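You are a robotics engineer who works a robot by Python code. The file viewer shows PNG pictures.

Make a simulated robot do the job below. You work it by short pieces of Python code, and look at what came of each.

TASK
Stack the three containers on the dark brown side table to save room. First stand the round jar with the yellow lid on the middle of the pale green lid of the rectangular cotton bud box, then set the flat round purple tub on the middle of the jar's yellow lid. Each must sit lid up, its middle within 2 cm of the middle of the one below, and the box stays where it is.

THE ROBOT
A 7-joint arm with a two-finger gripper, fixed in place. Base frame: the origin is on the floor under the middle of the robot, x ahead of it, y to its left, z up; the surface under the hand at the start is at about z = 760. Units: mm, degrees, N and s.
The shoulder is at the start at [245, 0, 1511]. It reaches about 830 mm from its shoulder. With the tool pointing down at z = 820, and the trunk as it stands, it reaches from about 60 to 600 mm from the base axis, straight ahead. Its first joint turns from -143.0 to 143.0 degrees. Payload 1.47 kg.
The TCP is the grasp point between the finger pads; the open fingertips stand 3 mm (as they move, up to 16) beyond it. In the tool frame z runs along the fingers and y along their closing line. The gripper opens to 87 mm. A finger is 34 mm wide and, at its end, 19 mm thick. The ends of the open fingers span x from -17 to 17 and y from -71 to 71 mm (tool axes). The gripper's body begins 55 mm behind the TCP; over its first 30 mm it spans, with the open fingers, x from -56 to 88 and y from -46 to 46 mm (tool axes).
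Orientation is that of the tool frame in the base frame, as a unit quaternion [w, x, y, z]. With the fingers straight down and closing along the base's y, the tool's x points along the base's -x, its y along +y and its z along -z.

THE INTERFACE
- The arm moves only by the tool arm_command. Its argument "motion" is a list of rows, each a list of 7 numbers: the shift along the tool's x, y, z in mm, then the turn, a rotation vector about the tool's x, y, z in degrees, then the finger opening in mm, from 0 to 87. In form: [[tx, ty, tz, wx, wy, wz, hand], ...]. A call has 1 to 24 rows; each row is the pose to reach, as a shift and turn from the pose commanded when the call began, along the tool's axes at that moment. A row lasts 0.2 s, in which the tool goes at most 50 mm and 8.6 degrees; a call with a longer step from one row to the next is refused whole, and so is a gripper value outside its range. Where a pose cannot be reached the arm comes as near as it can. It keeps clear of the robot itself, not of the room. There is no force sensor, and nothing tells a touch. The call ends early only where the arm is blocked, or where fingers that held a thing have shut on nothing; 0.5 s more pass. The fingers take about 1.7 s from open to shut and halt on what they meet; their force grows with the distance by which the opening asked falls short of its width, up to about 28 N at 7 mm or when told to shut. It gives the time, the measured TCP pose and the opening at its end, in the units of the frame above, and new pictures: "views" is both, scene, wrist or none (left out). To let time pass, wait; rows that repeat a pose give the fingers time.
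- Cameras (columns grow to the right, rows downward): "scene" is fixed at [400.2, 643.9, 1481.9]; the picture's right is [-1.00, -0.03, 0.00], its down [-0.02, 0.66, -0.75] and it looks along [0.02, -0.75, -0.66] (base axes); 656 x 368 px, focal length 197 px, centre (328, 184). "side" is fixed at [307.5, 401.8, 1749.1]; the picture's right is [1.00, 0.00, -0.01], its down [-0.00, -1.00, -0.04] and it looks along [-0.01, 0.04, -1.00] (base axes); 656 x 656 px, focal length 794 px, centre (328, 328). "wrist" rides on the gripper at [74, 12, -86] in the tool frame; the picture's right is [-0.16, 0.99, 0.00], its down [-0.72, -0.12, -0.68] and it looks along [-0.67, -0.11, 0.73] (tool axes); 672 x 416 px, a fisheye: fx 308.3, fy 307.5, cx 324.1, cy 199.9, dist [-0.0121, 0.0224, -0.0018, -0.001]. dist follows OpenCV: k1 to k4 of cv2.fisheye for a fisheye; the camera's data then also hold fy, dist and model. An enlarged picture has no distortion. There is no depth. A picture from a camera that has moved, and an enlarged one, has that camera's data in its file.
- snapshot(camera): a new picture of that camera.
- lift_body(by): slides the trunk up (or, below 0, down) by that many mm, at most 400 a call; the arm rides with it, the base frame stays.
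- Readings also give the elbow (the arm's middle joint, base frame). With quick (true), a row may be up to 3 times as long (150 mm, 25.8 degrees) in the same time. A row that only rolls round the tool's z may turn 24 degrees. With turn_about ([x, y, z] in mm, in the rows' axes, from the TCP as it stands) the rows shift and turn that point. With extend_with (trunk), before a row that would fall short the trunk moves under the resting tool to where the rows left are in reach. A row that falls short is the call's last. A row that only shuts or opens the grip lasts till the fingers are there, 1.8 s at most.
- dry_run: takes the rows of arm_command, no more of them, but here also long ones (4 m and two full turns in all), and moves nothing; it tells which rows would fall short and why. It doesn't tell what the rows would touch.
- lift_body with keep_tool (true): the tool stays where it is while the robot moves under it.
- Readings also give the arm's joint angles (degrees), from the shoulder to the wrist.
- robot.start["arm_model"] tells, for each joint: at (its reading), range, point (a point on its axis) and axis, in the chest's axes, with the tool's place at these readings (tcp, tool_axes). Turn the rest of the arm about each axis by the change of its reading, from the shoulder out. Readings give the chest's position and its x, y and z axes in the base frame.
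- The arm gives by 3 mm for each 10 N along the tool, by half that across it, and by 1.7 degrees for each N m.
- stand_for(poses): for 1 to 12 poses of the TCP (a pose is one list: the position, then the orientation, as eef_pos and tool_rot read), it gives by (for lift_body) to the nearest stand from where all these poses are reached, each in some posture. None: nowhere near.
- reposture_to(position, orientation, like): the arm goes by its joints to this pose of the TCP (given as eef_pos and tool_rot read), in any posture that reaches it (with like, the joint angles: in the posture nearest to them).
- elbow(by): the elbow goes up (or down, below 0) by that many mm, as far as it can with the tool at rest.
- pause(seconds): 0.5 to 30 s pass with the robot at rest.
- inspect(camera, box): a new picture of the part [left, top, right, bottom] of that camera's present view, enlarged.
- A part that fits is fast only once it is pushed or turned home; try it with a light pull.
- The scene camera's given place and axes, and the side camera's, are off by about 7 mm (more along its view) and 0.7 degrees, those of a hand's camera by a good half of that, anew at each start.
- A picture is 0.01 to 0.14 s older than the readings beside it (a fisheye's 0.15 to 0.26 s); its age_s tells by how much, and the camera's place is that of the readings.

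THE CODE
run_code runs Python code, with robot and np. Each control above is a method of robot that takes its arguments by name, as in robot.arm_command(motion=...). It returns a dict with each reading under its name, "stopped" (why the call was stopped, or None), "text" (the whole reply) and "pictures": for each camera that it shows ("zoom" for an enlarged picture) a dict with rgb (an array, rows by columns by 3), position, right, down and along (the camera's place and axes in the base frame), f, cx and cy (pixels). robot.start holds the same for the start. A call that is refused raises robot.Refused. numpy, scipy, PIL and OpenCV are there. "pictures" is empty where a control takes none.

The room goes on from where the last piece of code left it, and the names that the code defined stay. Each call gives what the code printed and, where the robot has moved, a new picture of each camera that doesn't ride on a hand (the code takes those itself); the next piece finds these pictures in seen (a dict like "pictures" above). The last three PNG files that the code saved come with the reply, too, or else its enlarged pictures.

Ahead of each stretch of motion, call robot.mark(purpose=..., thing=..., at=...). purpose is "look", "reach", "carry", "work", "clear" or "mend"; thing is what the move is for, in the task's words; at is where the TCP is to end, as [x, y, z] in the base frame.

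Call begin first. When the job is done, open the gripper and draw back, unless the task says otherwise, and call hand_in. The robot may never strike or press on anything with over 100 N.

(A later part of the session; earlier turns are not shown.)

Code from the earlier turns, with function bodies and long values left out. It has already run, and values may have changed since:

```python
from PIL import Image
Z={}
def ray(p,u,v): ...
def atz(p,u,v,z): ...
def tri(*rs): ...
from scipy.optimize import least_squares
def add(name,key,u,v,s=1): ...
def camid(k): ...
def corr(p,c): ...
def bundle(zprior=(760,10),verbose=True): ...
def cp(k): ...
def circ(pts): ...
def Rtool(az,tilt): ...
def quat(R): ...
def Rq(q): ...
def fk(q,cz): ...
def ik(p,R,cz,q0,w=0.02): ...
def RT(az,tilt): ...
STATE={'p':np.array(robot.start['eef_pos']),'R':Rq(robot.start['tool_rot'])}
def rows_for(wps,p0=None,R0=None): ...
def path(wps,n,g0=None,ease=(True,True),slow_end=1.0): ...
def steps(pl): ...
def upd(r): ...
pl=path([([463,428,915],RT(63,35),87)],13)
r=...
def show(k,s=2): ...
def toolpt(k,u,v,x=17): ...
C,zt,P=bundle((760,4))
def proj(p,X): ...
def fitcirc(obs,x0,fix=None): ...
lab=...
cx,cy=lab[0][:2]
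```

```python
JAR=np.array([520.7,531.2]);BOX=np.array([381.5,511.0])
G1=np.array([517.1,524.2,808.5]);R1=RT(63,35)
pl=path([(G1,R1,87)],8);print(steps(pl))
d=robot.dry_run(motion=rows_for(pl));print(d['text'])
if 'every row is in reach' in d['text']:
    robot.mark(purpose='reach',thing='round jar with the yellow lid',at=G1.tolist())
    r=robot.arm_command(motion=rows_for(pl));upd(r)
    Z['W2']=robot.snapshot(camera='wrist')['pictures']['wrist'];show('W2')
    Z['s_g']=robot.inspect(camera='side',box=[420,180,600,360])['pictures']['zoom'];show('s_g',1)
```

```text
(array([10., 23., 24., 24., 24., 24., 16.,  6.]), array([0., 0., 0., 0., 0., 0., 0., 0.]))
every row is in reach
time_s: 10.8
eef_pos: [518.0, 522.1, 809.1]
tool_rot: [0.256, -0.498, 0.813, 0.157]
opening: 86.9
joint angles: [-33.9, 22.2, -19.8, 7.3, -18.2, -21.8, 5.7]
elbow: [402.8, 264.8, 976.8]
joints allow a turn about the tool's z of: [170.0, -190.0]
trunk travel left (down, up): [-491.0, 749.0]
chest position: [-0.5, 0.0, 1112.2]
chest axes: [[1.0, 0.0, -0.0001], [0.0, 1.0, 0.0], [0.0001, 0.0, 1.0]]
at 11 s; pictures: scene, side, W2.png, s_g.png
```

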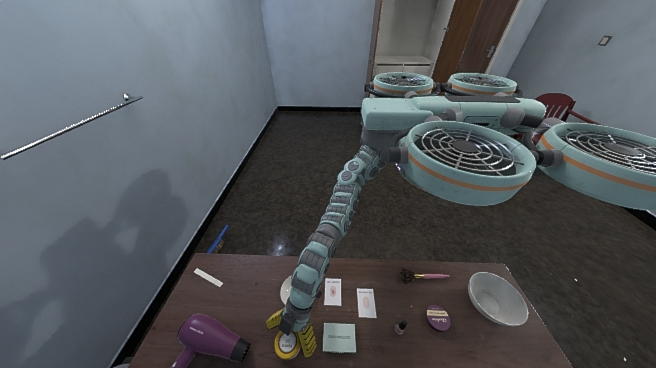

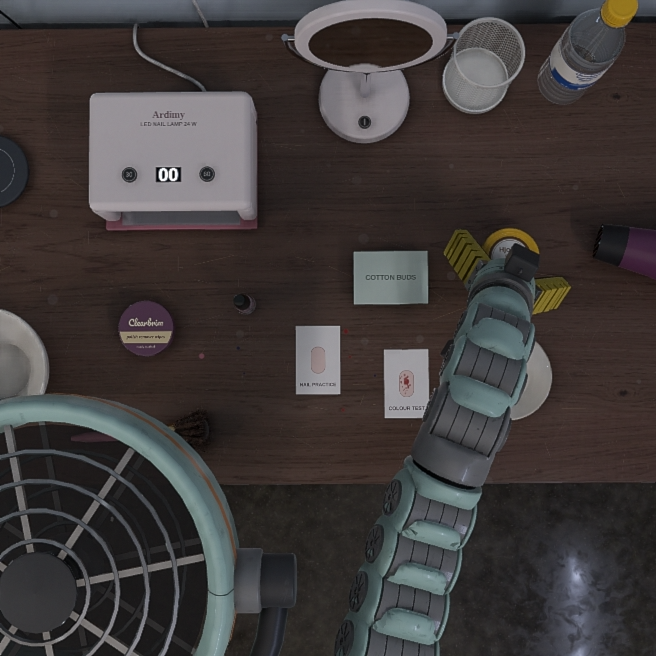

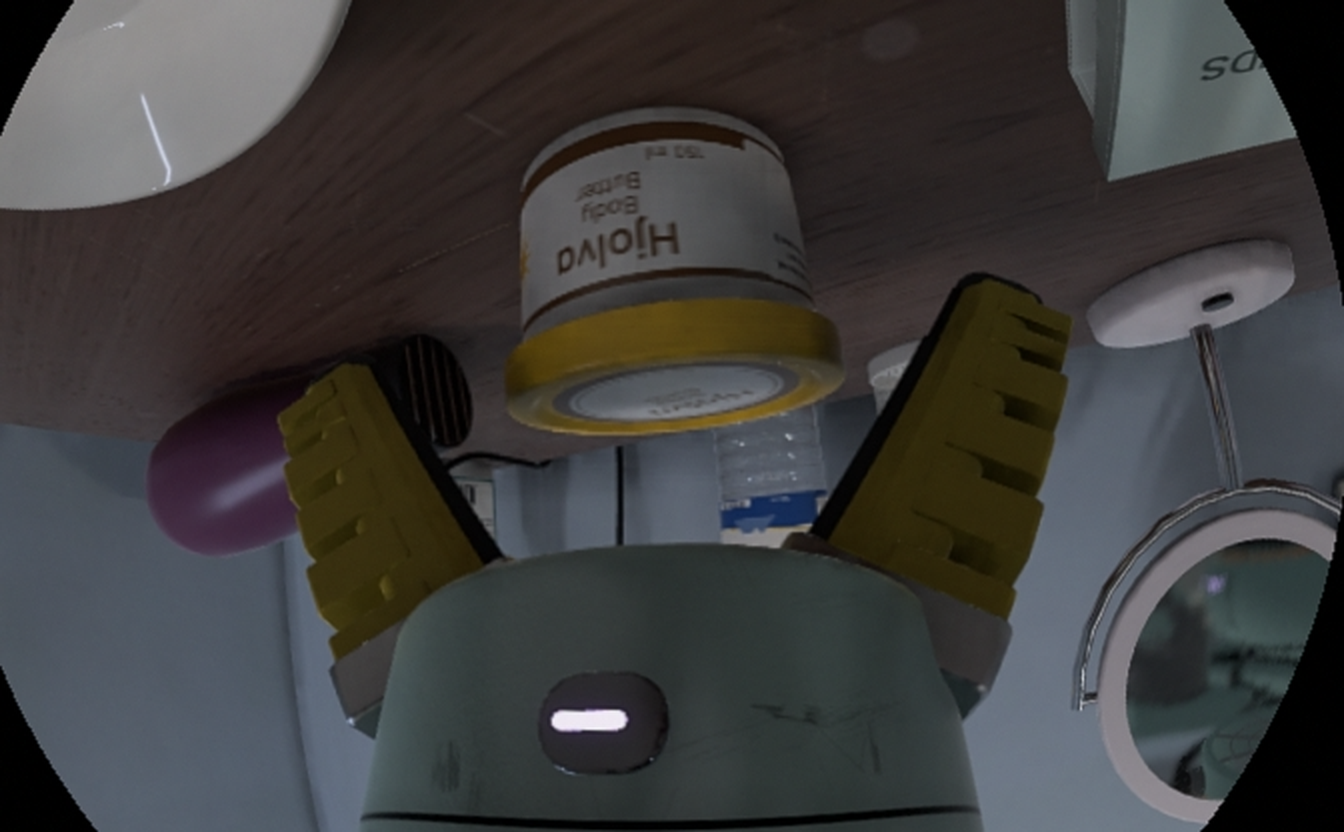

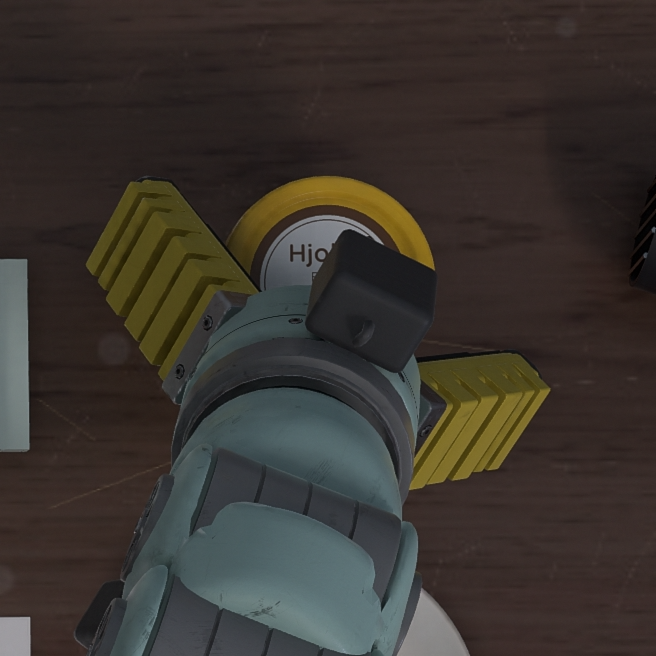

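```python
CMD={'p':np.array([516.8,521.7,807.7]),'R':R1}
print('lid bottom edge',fitcirc([('W2',2,[(720,297),(650,303),(580,318),(525,342),(790,303),(822,314)])],[519,532,800,70],{3:68.9}))
print('body bottom',fitcirc([('W2',2,[(670,106),(600,117),(740,117),(545,149),(775,143)])],[519,532,760,64],{3:57.7}))
print(proj(cp('W2'),[P['bx2'],P['Tsp2']])*2)
print(STATE['R'].T@(np.r_[JAR,810.5]-STATE['p']))
```

```text
lid bottom edge (array([522.09, 531.84, 801.68,  68.9 ]), np.float64(0.15757418475878637))
body bottom (array([518.96, 527.07, 762.68,  57.7 ]), np.float64(0.17867129289624017))
[[1114.38  183.97]
 [ 897.73   41.26]]
[-8.45  1.73  4.2 ]
at 11 s; pictures: none, as the robot has not moved
```

```python
CMD['p']=CMD['p']+R1@np.array([0,1.2,0.5])
r=robot.arm_command(motion=[[0,1.2,0.5,0,0,0,80],[0,1.2,0.5,0,0,0,40]]);upd(r)
Z['W3']=robot.snapshot(camera='wrist')['pictures']['wrist'];show('W3')
Z['s_g']=robot.inspect(camera='side',box=[420,180,600,360])['pictures']['zoom'];show('s_g',1)
```

```text
time_s: 11.9
eef_pos: [518.0, 523.5, 808.1]
tool_rot: [0.256, -0.498, 0.813, 0.157]
opening: 65.4
joint angles: [-34.1, 22.3, -19.7, 7.2, -18.2, -21.8, 6.0]
elbow: [401.8, 264.0, 977.4]
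joints allow a turn about the tool's z of: [170.0, -190.0]
trunk travel left (down, up): [-491.0, 749.0]
chest position: [-0.5, 0.0, 1112.2]
chest axes: [[1.0, 0.0, 0.0], [0.0, 1.0, 0.0], [0.0, 0.0, 1.0]]
at 12 s; pictures: scene, side, W3.png, s_g.png
```

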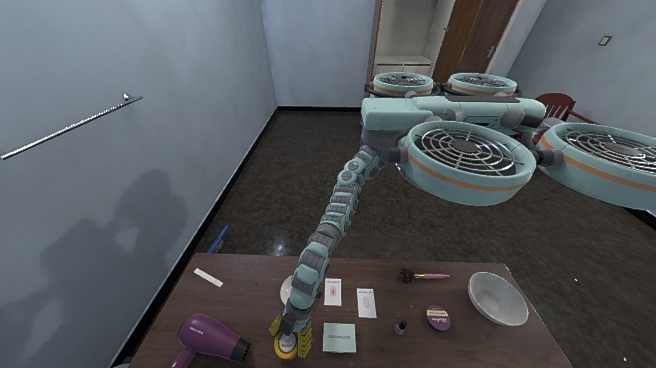

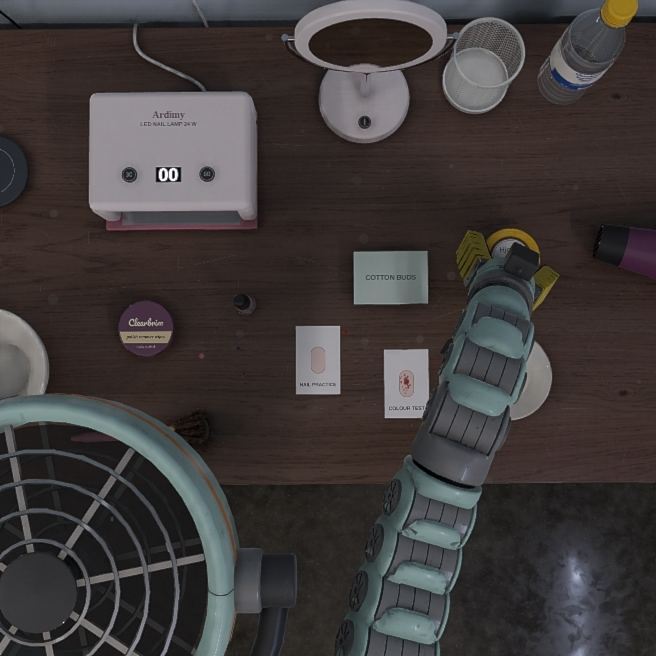

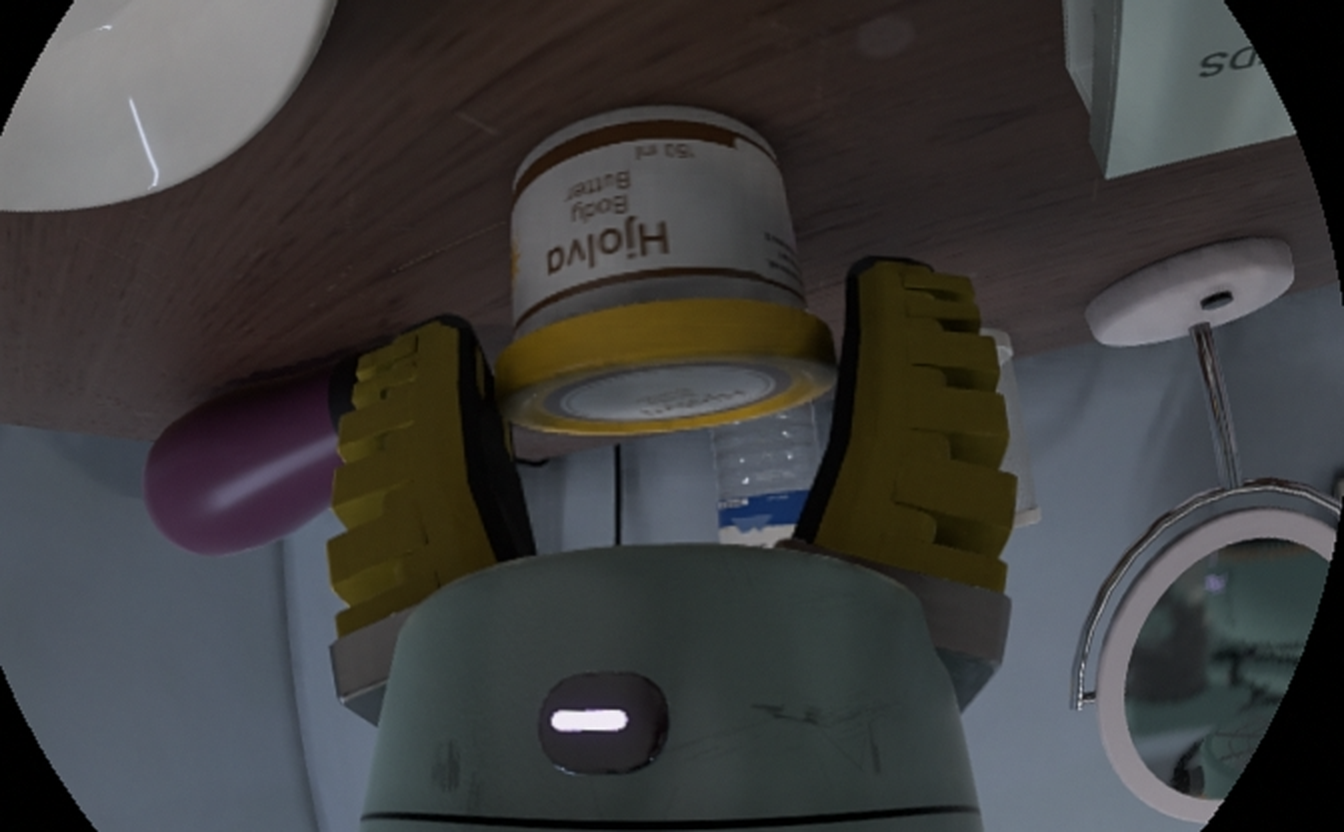

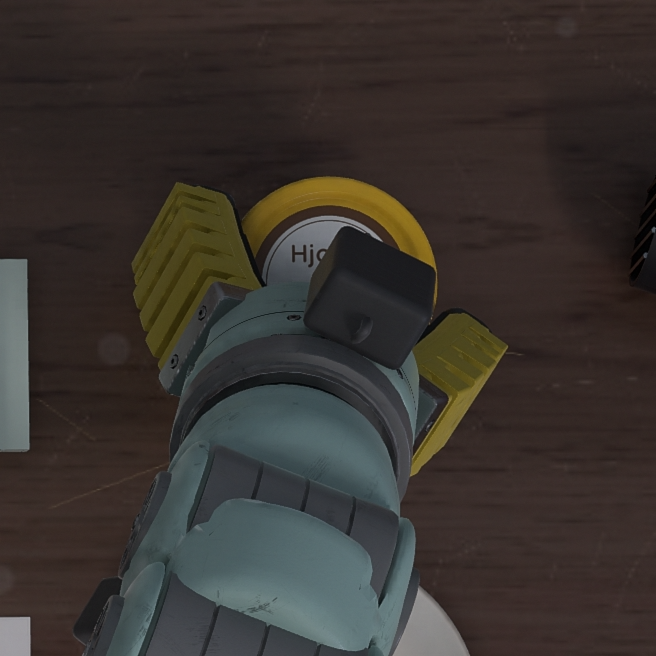

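```python
off=np.array([521.2,531.1])-STATE['p'][:2];zg=STATE['p'][2]
PL1=np.r_[BOX-off,zg+25.9];print(PL1)
def go(wps,n,g0=None,check=True,**kw):
    meas=dict(STATE);STATE.update(CMD)
    pl=path(wps,n,g0=g0,**kw);print(steps(pl));rows=rows_for(pl);STATE.update(meas)
    if check:
        d=robot.dry_run(motion=rows)
        if 'every row is in reach' not in d['text']: print('NOT MOVED',d['text']);return None
    r=robot.arm_command(motion=rows);upd(r);CMD['p']=pl[-1][0];CMD['R']=pl[-1][1];print('err',STATE['p']-CMD['p'])
    return r
robot.mark(purpose='carry',thing='round jar with the yellow lid',at=PL1.tolist())
p=CMD['p']
r=go([(p+[-2,-1,25],R1,40),(p+[-35,-6,54],R1,40),(PL1+[25,3,28],R1,40),(PL1+[0,0,10],R1,40)],12)
Z['W4']=robot.snapshot(camera='wrist')['pictures']['wrist'];show('W4')
Z['s_4']=robot.inspect(camera='side',box=[320,205,460,345])['pictures']['zoom'];show('s_4',1)
Z['c_4']=robot.inspect(camera='scene',box=[310,308,370,368])['pictures']['zoom'];show('c_4',2)
```

```text
[378.3 503.4 834. ]
(array([ 7., 14., 18., 22., 18., 19., 20., 20., 17., 14., 10.,  4.]), array([0., 0., 0., 0., 0., 0., 0., 0., 0., 0., 0., 0.]))
time_s: 14.8
eef_pos: [378.7, 504.0, 846.9]
tool_rot: [0.255, -0.498, 0.813, 0.158]
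opening: 63.9
joint angles: [-49.1, 14.1, -30.2, 18.6, -51.6, -29.5, 1.9]
elbow: [263.5, 260.8, 960.3]
joints allow a turn about the tool's z of: [170.0, -170.0]
trunk travel left (down, up): [-491.0, 749.0]
chest position: [-0.5, -0.1, 1112.2]
chest axes: [[1.0, 0.0, 0.0], [0.0, 1.0, -0.0001], [0.0, 0.0001, 1.0]]
err [0.4 0.6 2.9]
at 15 s; pictures: scene, side, W4.png, s_4.png, c_4.png
```

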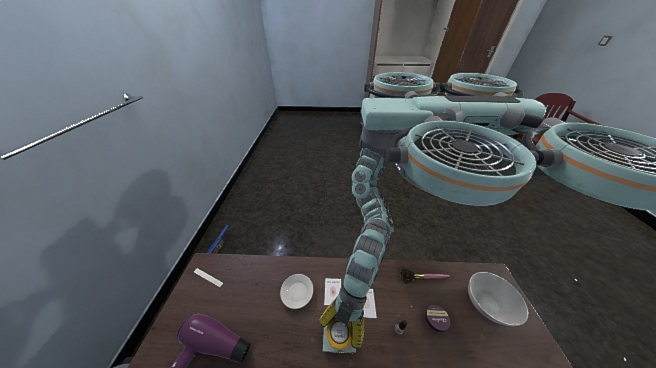

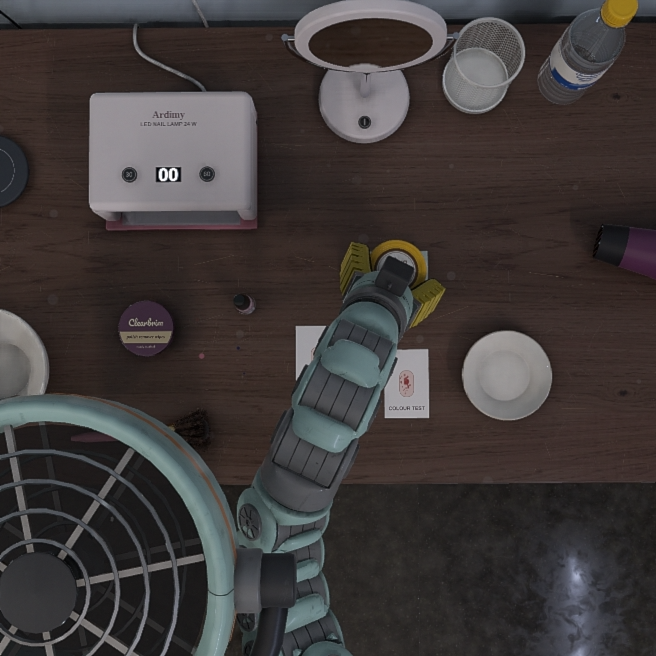

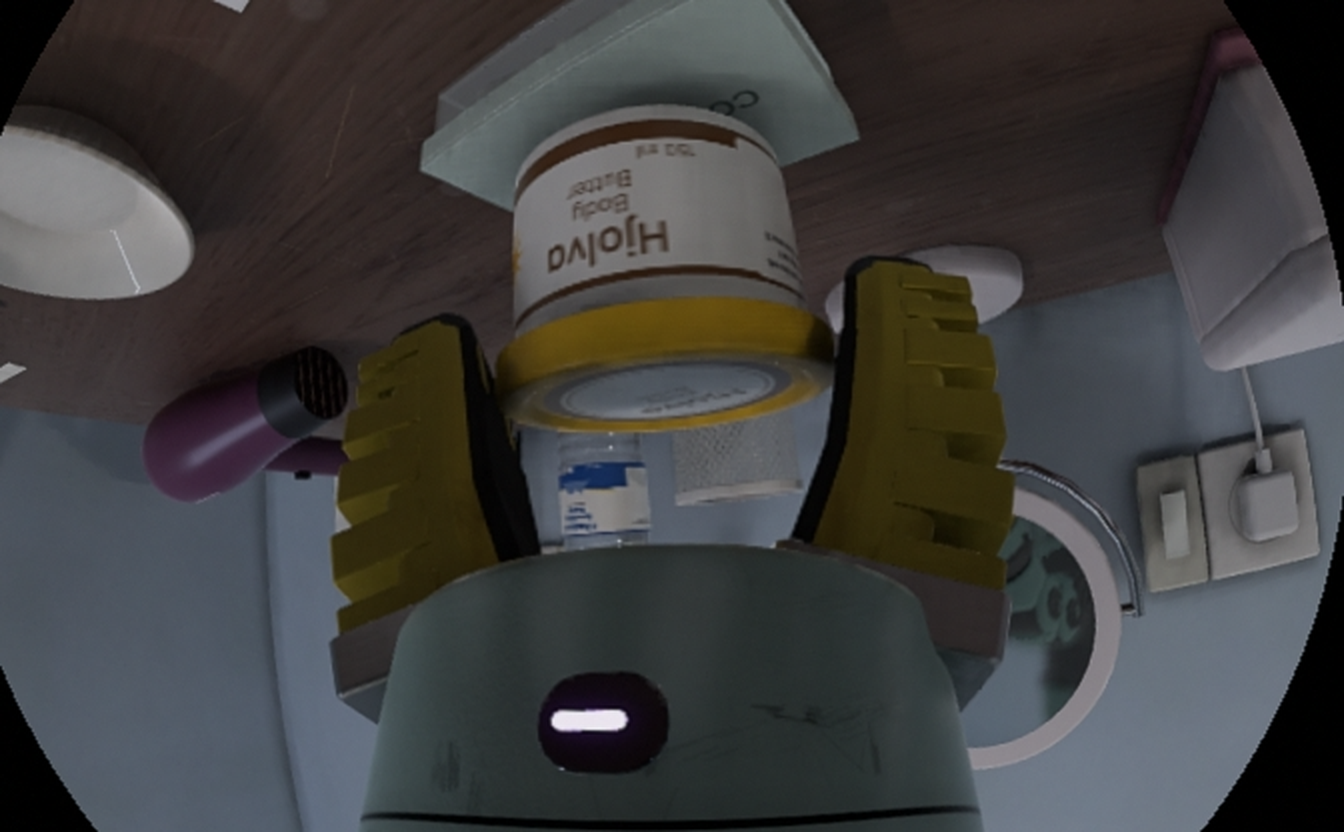

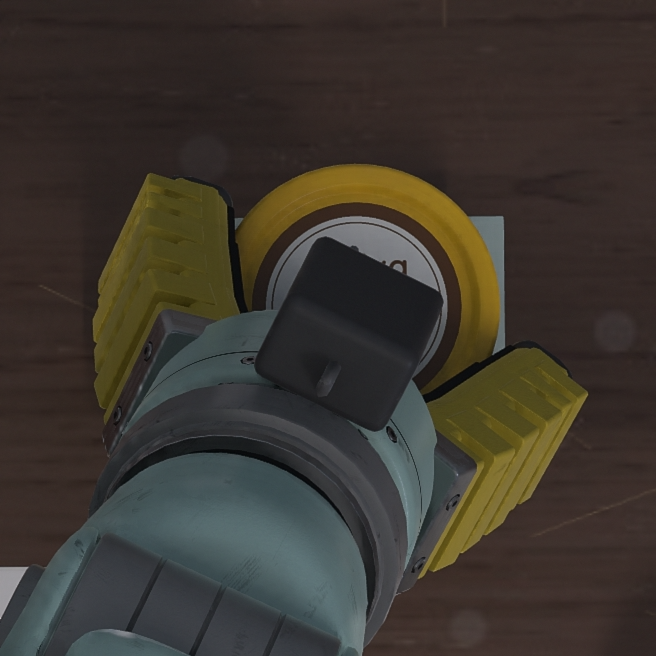

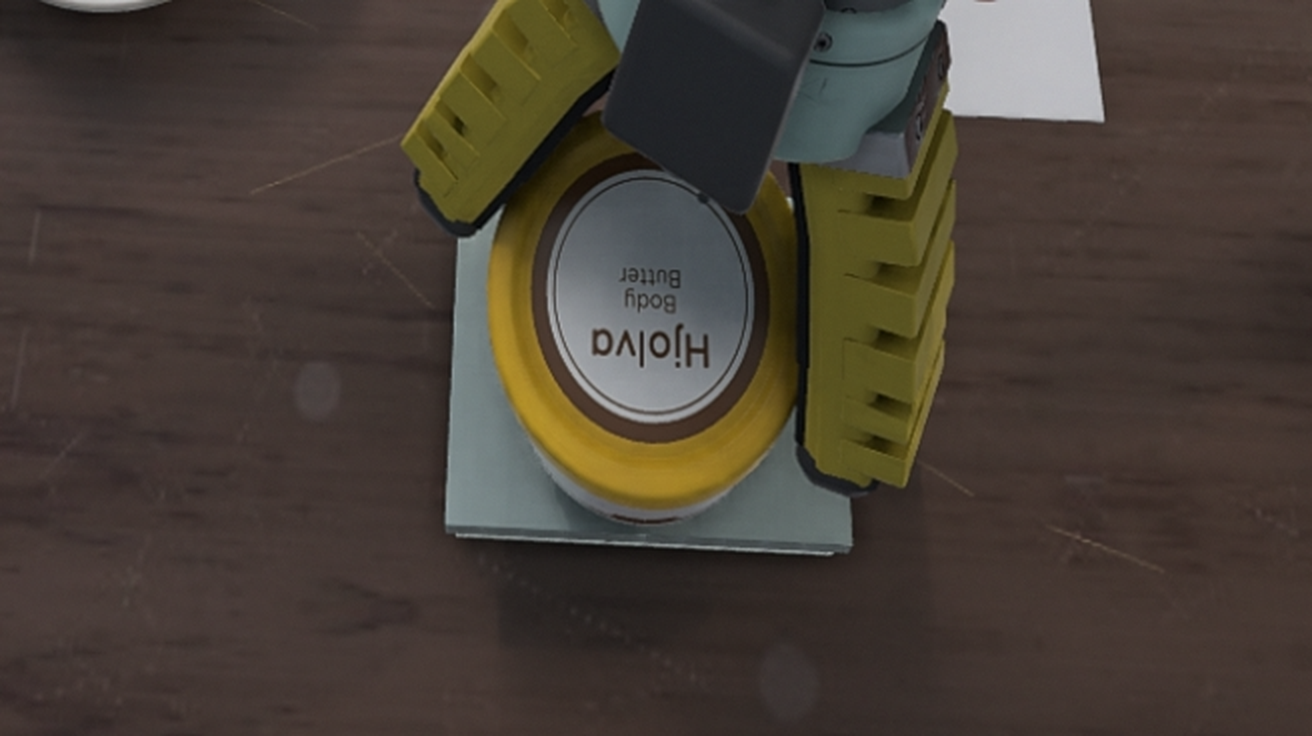

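```python
print(fitcirc([('c_4',2,[(547,295),(754,298),(648,169),(655,424)]),('s_4',1,[(358,216),(267,305),(448,305),(294,242)])],[381,511,850,44],{3:44.1}))
print(proj(cp('W4'),[P['bx3'],P['bx1']])*2)
print('lid bottom edge',fitcirc([('W4',2,[(715,296),(645,302),(575,318),(520,340),(785,303),(815,315)])],[381,511,840,70],{3:68.9}))
```

```text
(array([383.09, 512.04, 847.75,  44.1 ]), np.float64(0.2570652474057056))
[[419.89 170.52]
 [863.54 138.7 ]]
lid bottom edge (array([384.28, 515.14, 838.25,  68.9 ]), np.float64(0.4926110662980676))
at 15 s; pictures: none, as the robot has not moved
```

```python
r=go([(CMD['p']+[-1.3,-1.3,-13],R1,40)],4)
Z['W5']=robot.snapshot(camera='wrist')['pictures']['wrist'];show('W5')
Z['w5']=robot.inspect(camera='wrist',box=[190,0,460,170])['pictures']['zoom'];show('w5',2)
Z['s_tub2']=robot.inspect(camera='side',box=[90,272,202,384])['pictures']['zoom'];show('s_tub2',2)
```

```text
(array([3., 4., 4., 2.]), array([0., 0., 0., 0.]))
time_s: 15.8
eef_pos: [379.2, 503.2, 836.4]
tool_rot: [0.257, -0.498, 0.813, 0.157]
opening: 65.0
joint angles: [-49.4, 13.4, -30.0, 18.6, -51.9, -28.8, 1.8]
elbow: [258.7, 254.7, 954.1]
joints allow a turn about the tool's z of: [170.0, -170.0]
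trunk travel left (down, up): [-491.0, 749.0]
chest position: [-0.2, 0.2, 1112.3]
chest axes: [[1.0, 0.0, 0.0004], [0.0, 1.0, 0.0002], [-0.0004, -0.0002, 1.0]]
err [2.2 1.1 5.4]
at 16 s; pictures: scene, side, W5.png, w5.png, s_tub2.png
```

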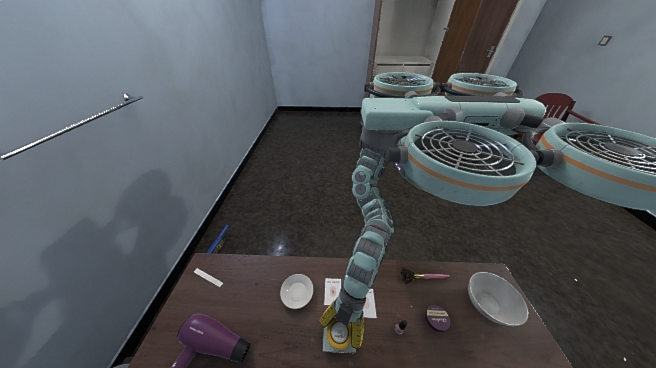

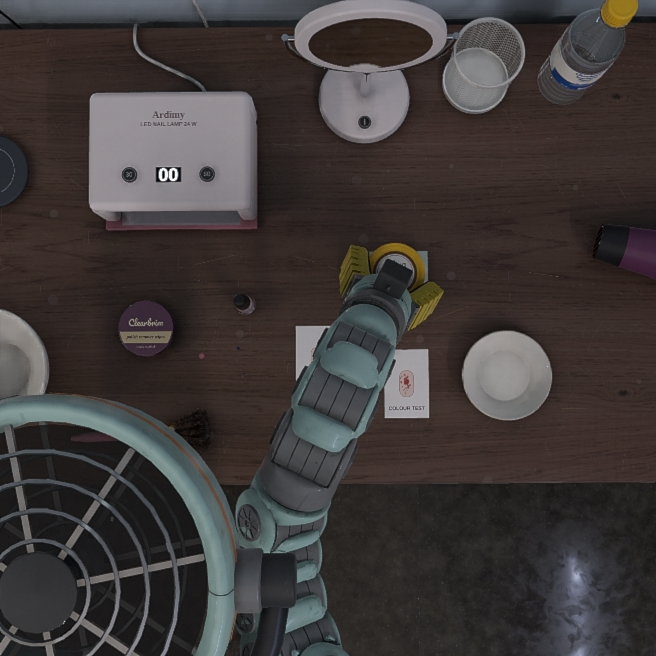

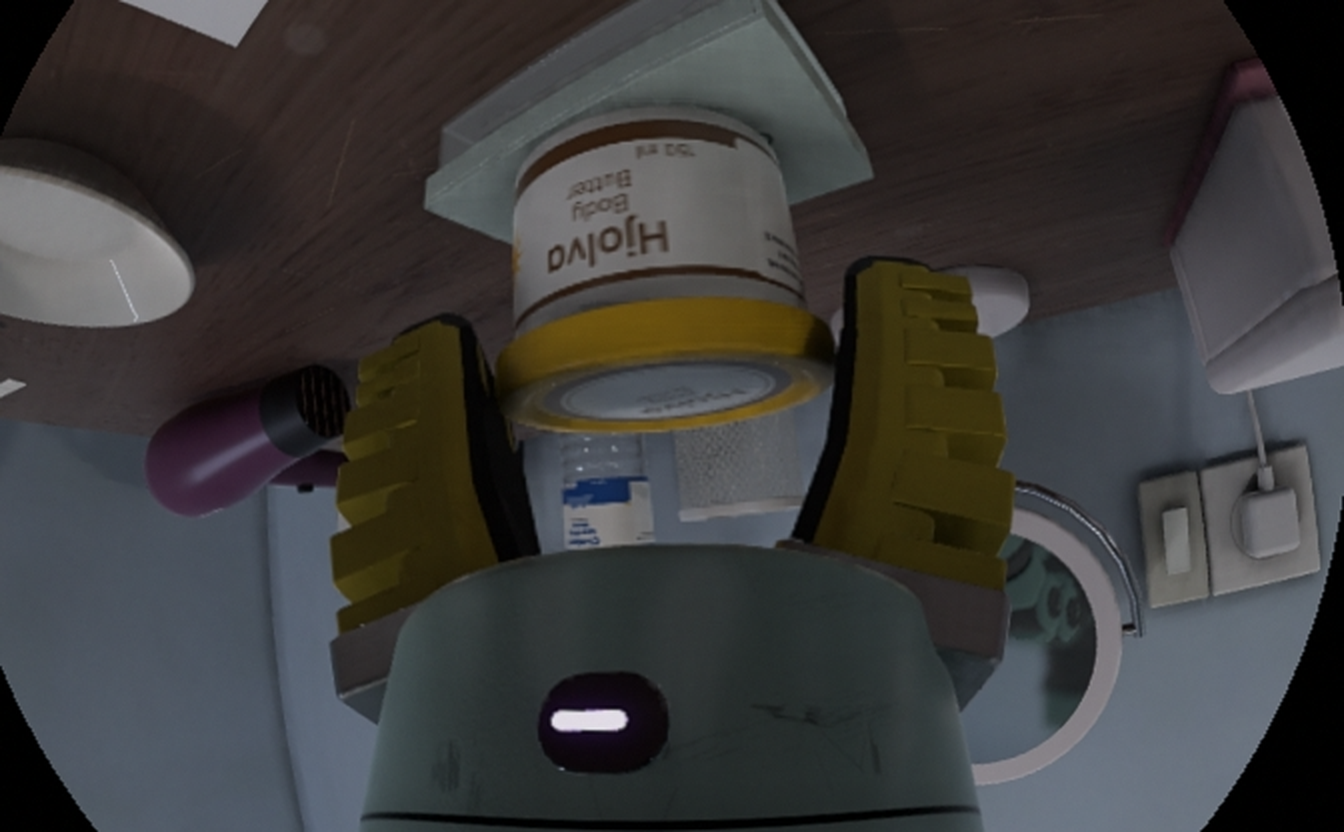

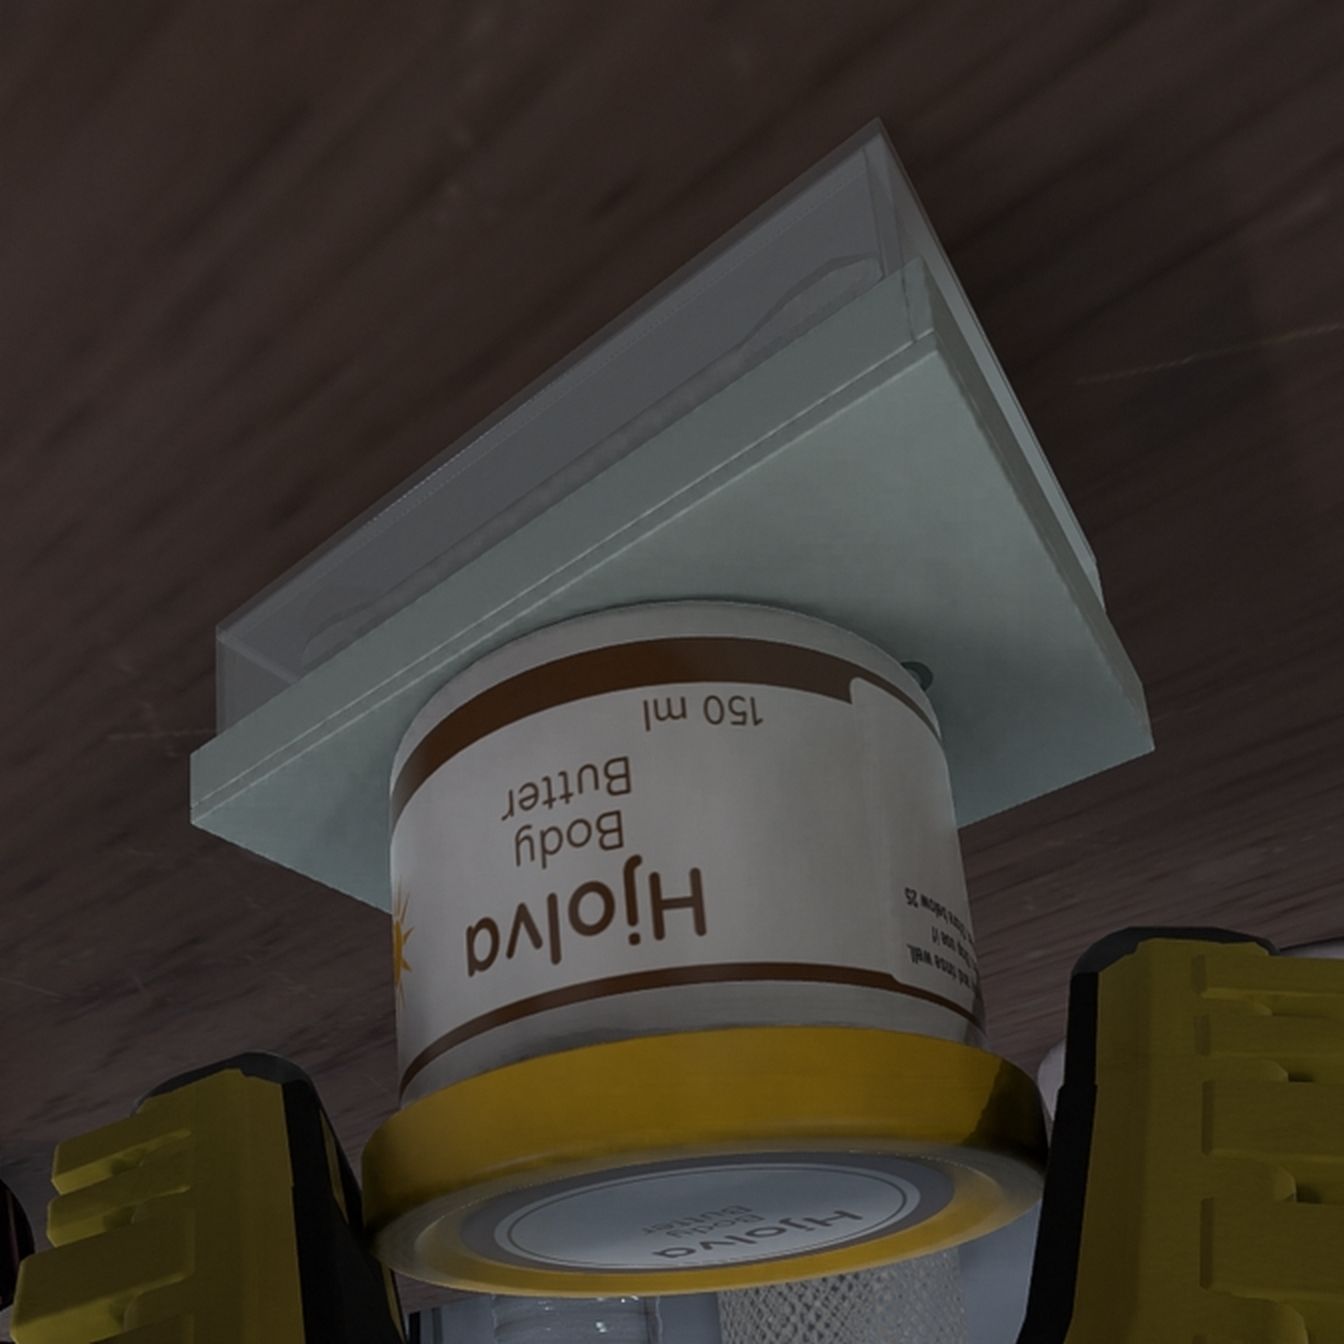

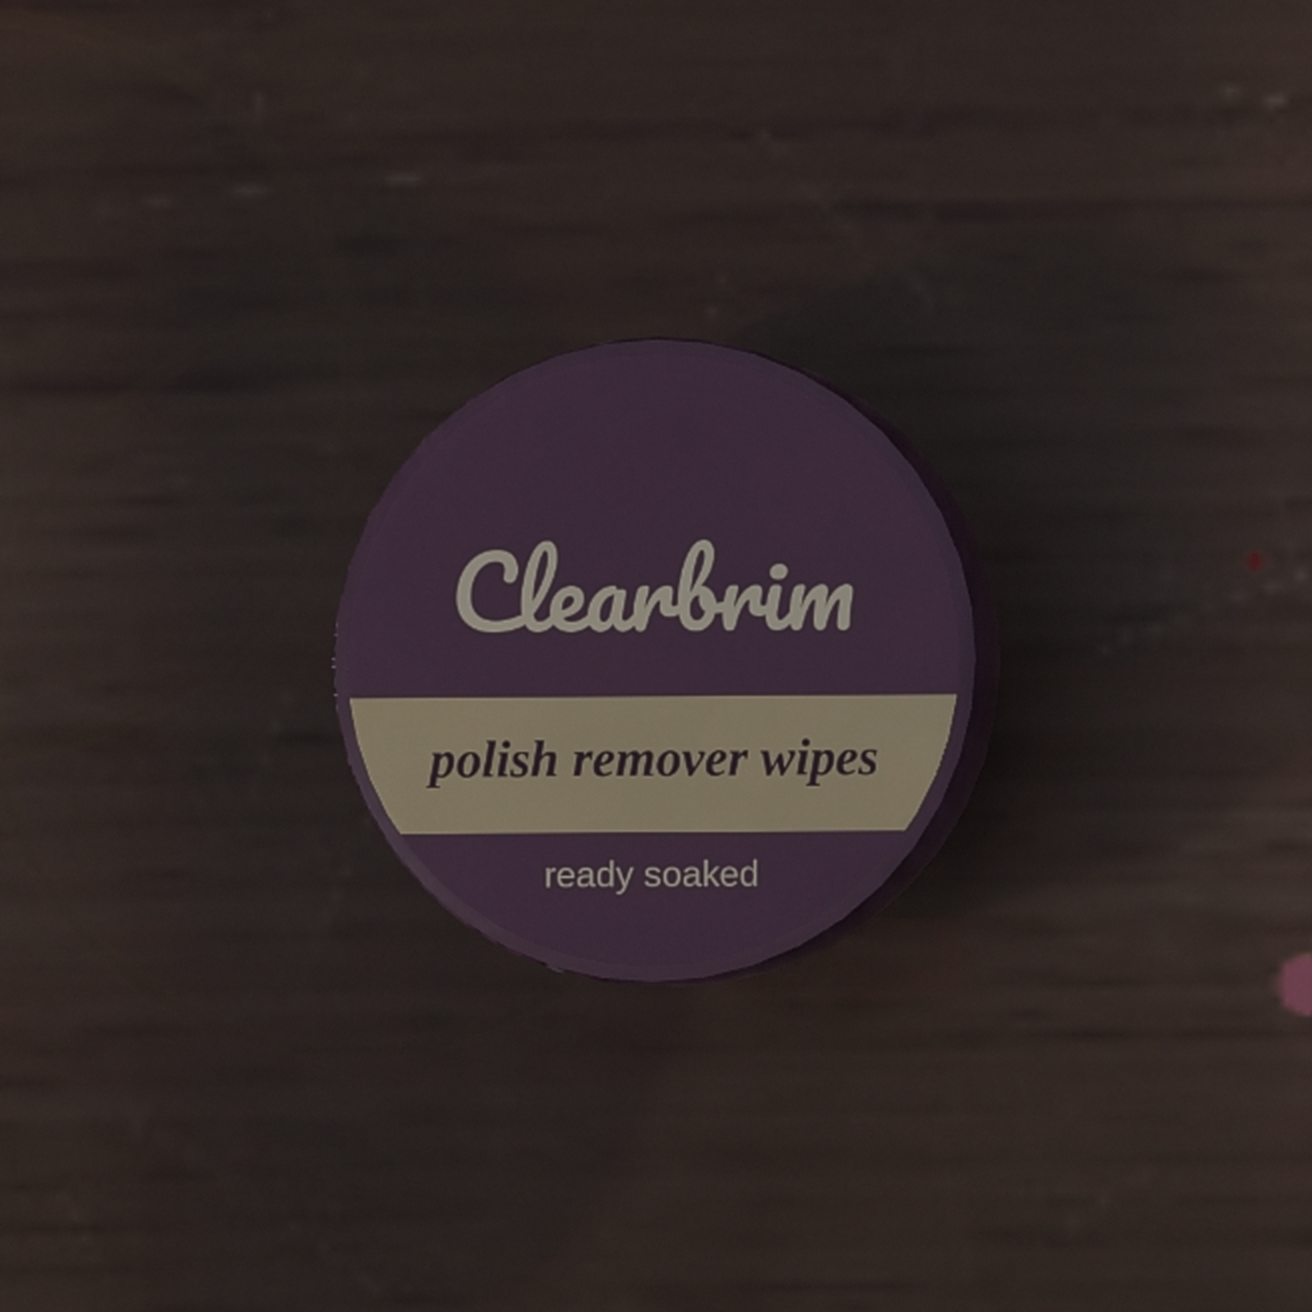

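```python
for uv in [(872,257),(848,280),(445,314),(462,325),(843,335),(835,440)]:
    print(uv,toolpt('W5',uv[0]/2,uv[1]/2),toolpt('W5',uv[0]/2,uv[1]/2,14))
print('bottle top',tri(ray(cp('w_cards'),435,85),ray(cp('c_tub'),123,212)))
for a,b in [((350,699),(393,176)),((957,694),(262,167)),((401,834),(372,139)),((905,830),(263,135))]:
    print(tri(ray(cp('s_tub2'),a[0]/2,a[1]/2),ray(cp('c_tub'),*b)))
print(fitcirc([('s_tub2',2,[(655,339),(334,660),(975,660),(655,981)])],[84,450,782,67],{2:782}))
meas=dict(STATE);STATE.update(CMD)
e=meas['p']-CMD['p']
WP=[([364,476,870],RT(63,35),87),([300,452,878],RT(76,31),87),([160,432,866],RT(100,20),87),([90,433,826],RT(110,15),87)]
pl=path(WP,15);print(steps(pl))
print(robot.dry_run(motion=rows_for(pl+[(np.array(p),RT(a,15),87) for p,a in [([84,449,777],110),([90,455,850],110),([230,500,885],92),([382,510,880],75),([382,510,856],75),([372,480,930],75)]]))['text'])
STATE.update(meas)
```

```text
(872, 257) [17.   42.02 10.08] [14.   43.64 14.99]
(848, 280) [17.   35.35  3.01] [14.   36.65  7.56]
(445, 314) [ 17.   -41.56  10.27] [ 14.   -44.13  15.19]
(462, 325) [ 17.   -36.43   5.17] [ 14.   -38.74   9.83]
(843, 335) [ 17.    30.5  -12.46] [14.   31.55 -8.68]
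(835, 440) [ 17.    24.31 -34.1 ] [ 14.    25.05 -31.41]
bottle top (array([203. , 480.1, 829.7]), [0.2, 0.2])
(array([ 51.6, 446.8, 780.5]), [0.3, 0.3])
(array([115.8, 446.7, 783.8]), [0.1, 0.1])
(array([ 58.4, 432.7, 786. ]), [0.4, 0.4])
(array([110.5, 432.6, 783.5]), [0.2, 0.2])
(array([ 83.87, 450.57, 782.  ,  66.62]), np.float64(0.027033244228498177))
(array([10., 20., 22., 27., 33., 29., 30., 30., 29., 28., 27., 24., 18.,
       11.,  4.]), array([0. , 0. , 0.7, 5.7, 5.7, 5.5, 5.4, 5.4, 5.4, 5.4, 4.1, 3.3, 2.4,
       1.5, 0.6]))
every row is in reach
at 16 s; pictures: scene, side
```

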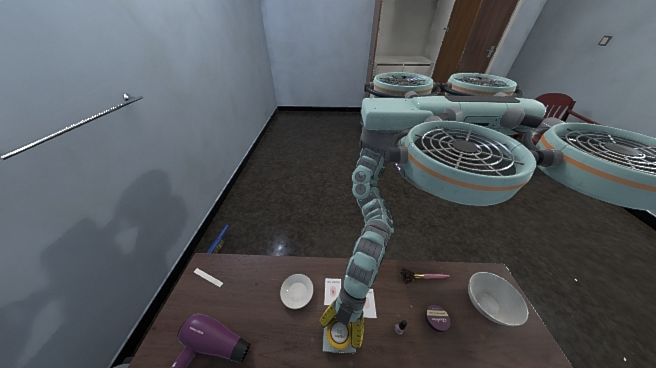

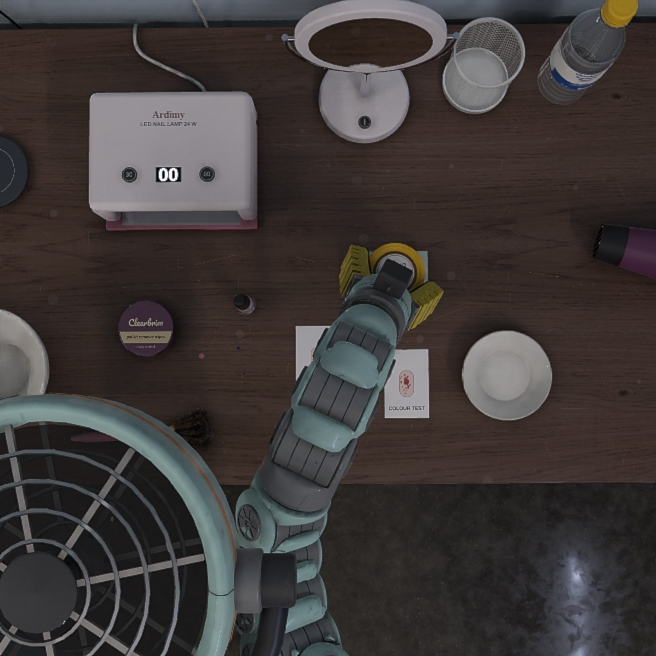

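```python
robot.mark(purpose='clear',thing='round jar with the yellow lid',at=[364,478,872])
STATE.update(CMD)
pl=[(CMD['p'],R1,87)]+path([([364,478,870],R1,87)],4,ease=(True,False));print(steps(pl))
r=robot.arm_command(motion=rows_for(pl));upd(r);CMD['p']=pl[-1][0];print('err',STATE['p']-CMD['p'])
if r['stopped'] is None:
    robot.mark(purpose='reach',thing='flat round purple tub',at=[84,449,779])
    r=go([([300,452,880],RT(74,31),87),([145,430,870],RT(102,19),87),([89,435,828],RT(110,15),87)],12)
Z['W6']=robot.snapshot(camera='wrist')['pictures']['wrist'];show('W6')
Z['s_6']=robot.inspect(camera='side',box=[330,212,450,332])['pictures']['zoom'];show('s_6',1)
Z['c_6']=robot.inspect(camera='scene',box=[310,308,370,368])['pictures']['zoom'];show('c_6',2)
```

```text
(array([ 0.,  9., 13., 13., 13.]), array([0., 0., 0., 0., 0.]))
time_s: 18.2
eef_pos: [365.7, 480.5, 871.1]
tool_rot: [0.256, -0.499, 0.813, 0.157]
opening: 87.2
joint angles: [-59.4, 13.4, -29.3, 23.4, -56.8, -32.5, -6.0]
elbow: [229.9, 252.3, 967.9]
joints allow a turn about the tool's z of: [170.0, -170.0]
trunk travel left (down, up): [-491.0, 749.0]
chest position: [-0.5, 0.0, 1112.2]
chest axes: [[1.0, 0.0, 0.0], [0.0, 1.0, 0.0], [0.0, 0.0, 1.0]]
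err [1.7 2.5 1.1]
(array([10., 24., 31., 32., 33., 33., 32., 30., 28., 24., 16.,  6.]), array([1.7, 3.9, 5.3, 6. , 6.1, 6.1, 6.1, 6.1, 4.1, 2.9, 1.8, 0.7]))
time_s: 21.1
eef_pos: [90.0, 436.9, 829.5]
tool_rot: [-0.076, 0.813, -0.568, -0.106]
opening: 87.2
joint angles: [-80.6, 15.1, -30.4, 19.3, -47.3, -37.8, -13.3]
elbow: [124.9, 231.9, 976.9]
joints allow a turn about the tool's z of: [180.0, -160.0]
trunk travel left (down, up): [-491.0, 749.0]
chest position: [0.1, 0.2, 1116.4]
chest axes: [[1.0, 0.0, 0.0], [0.0, 1.0, 0.0], [0.0, 0.0, 1.0]]
err [1.  1.9 1.5]
at 21 s; pictures: scene, side, W6.png, s_6.png, c_6.png
```

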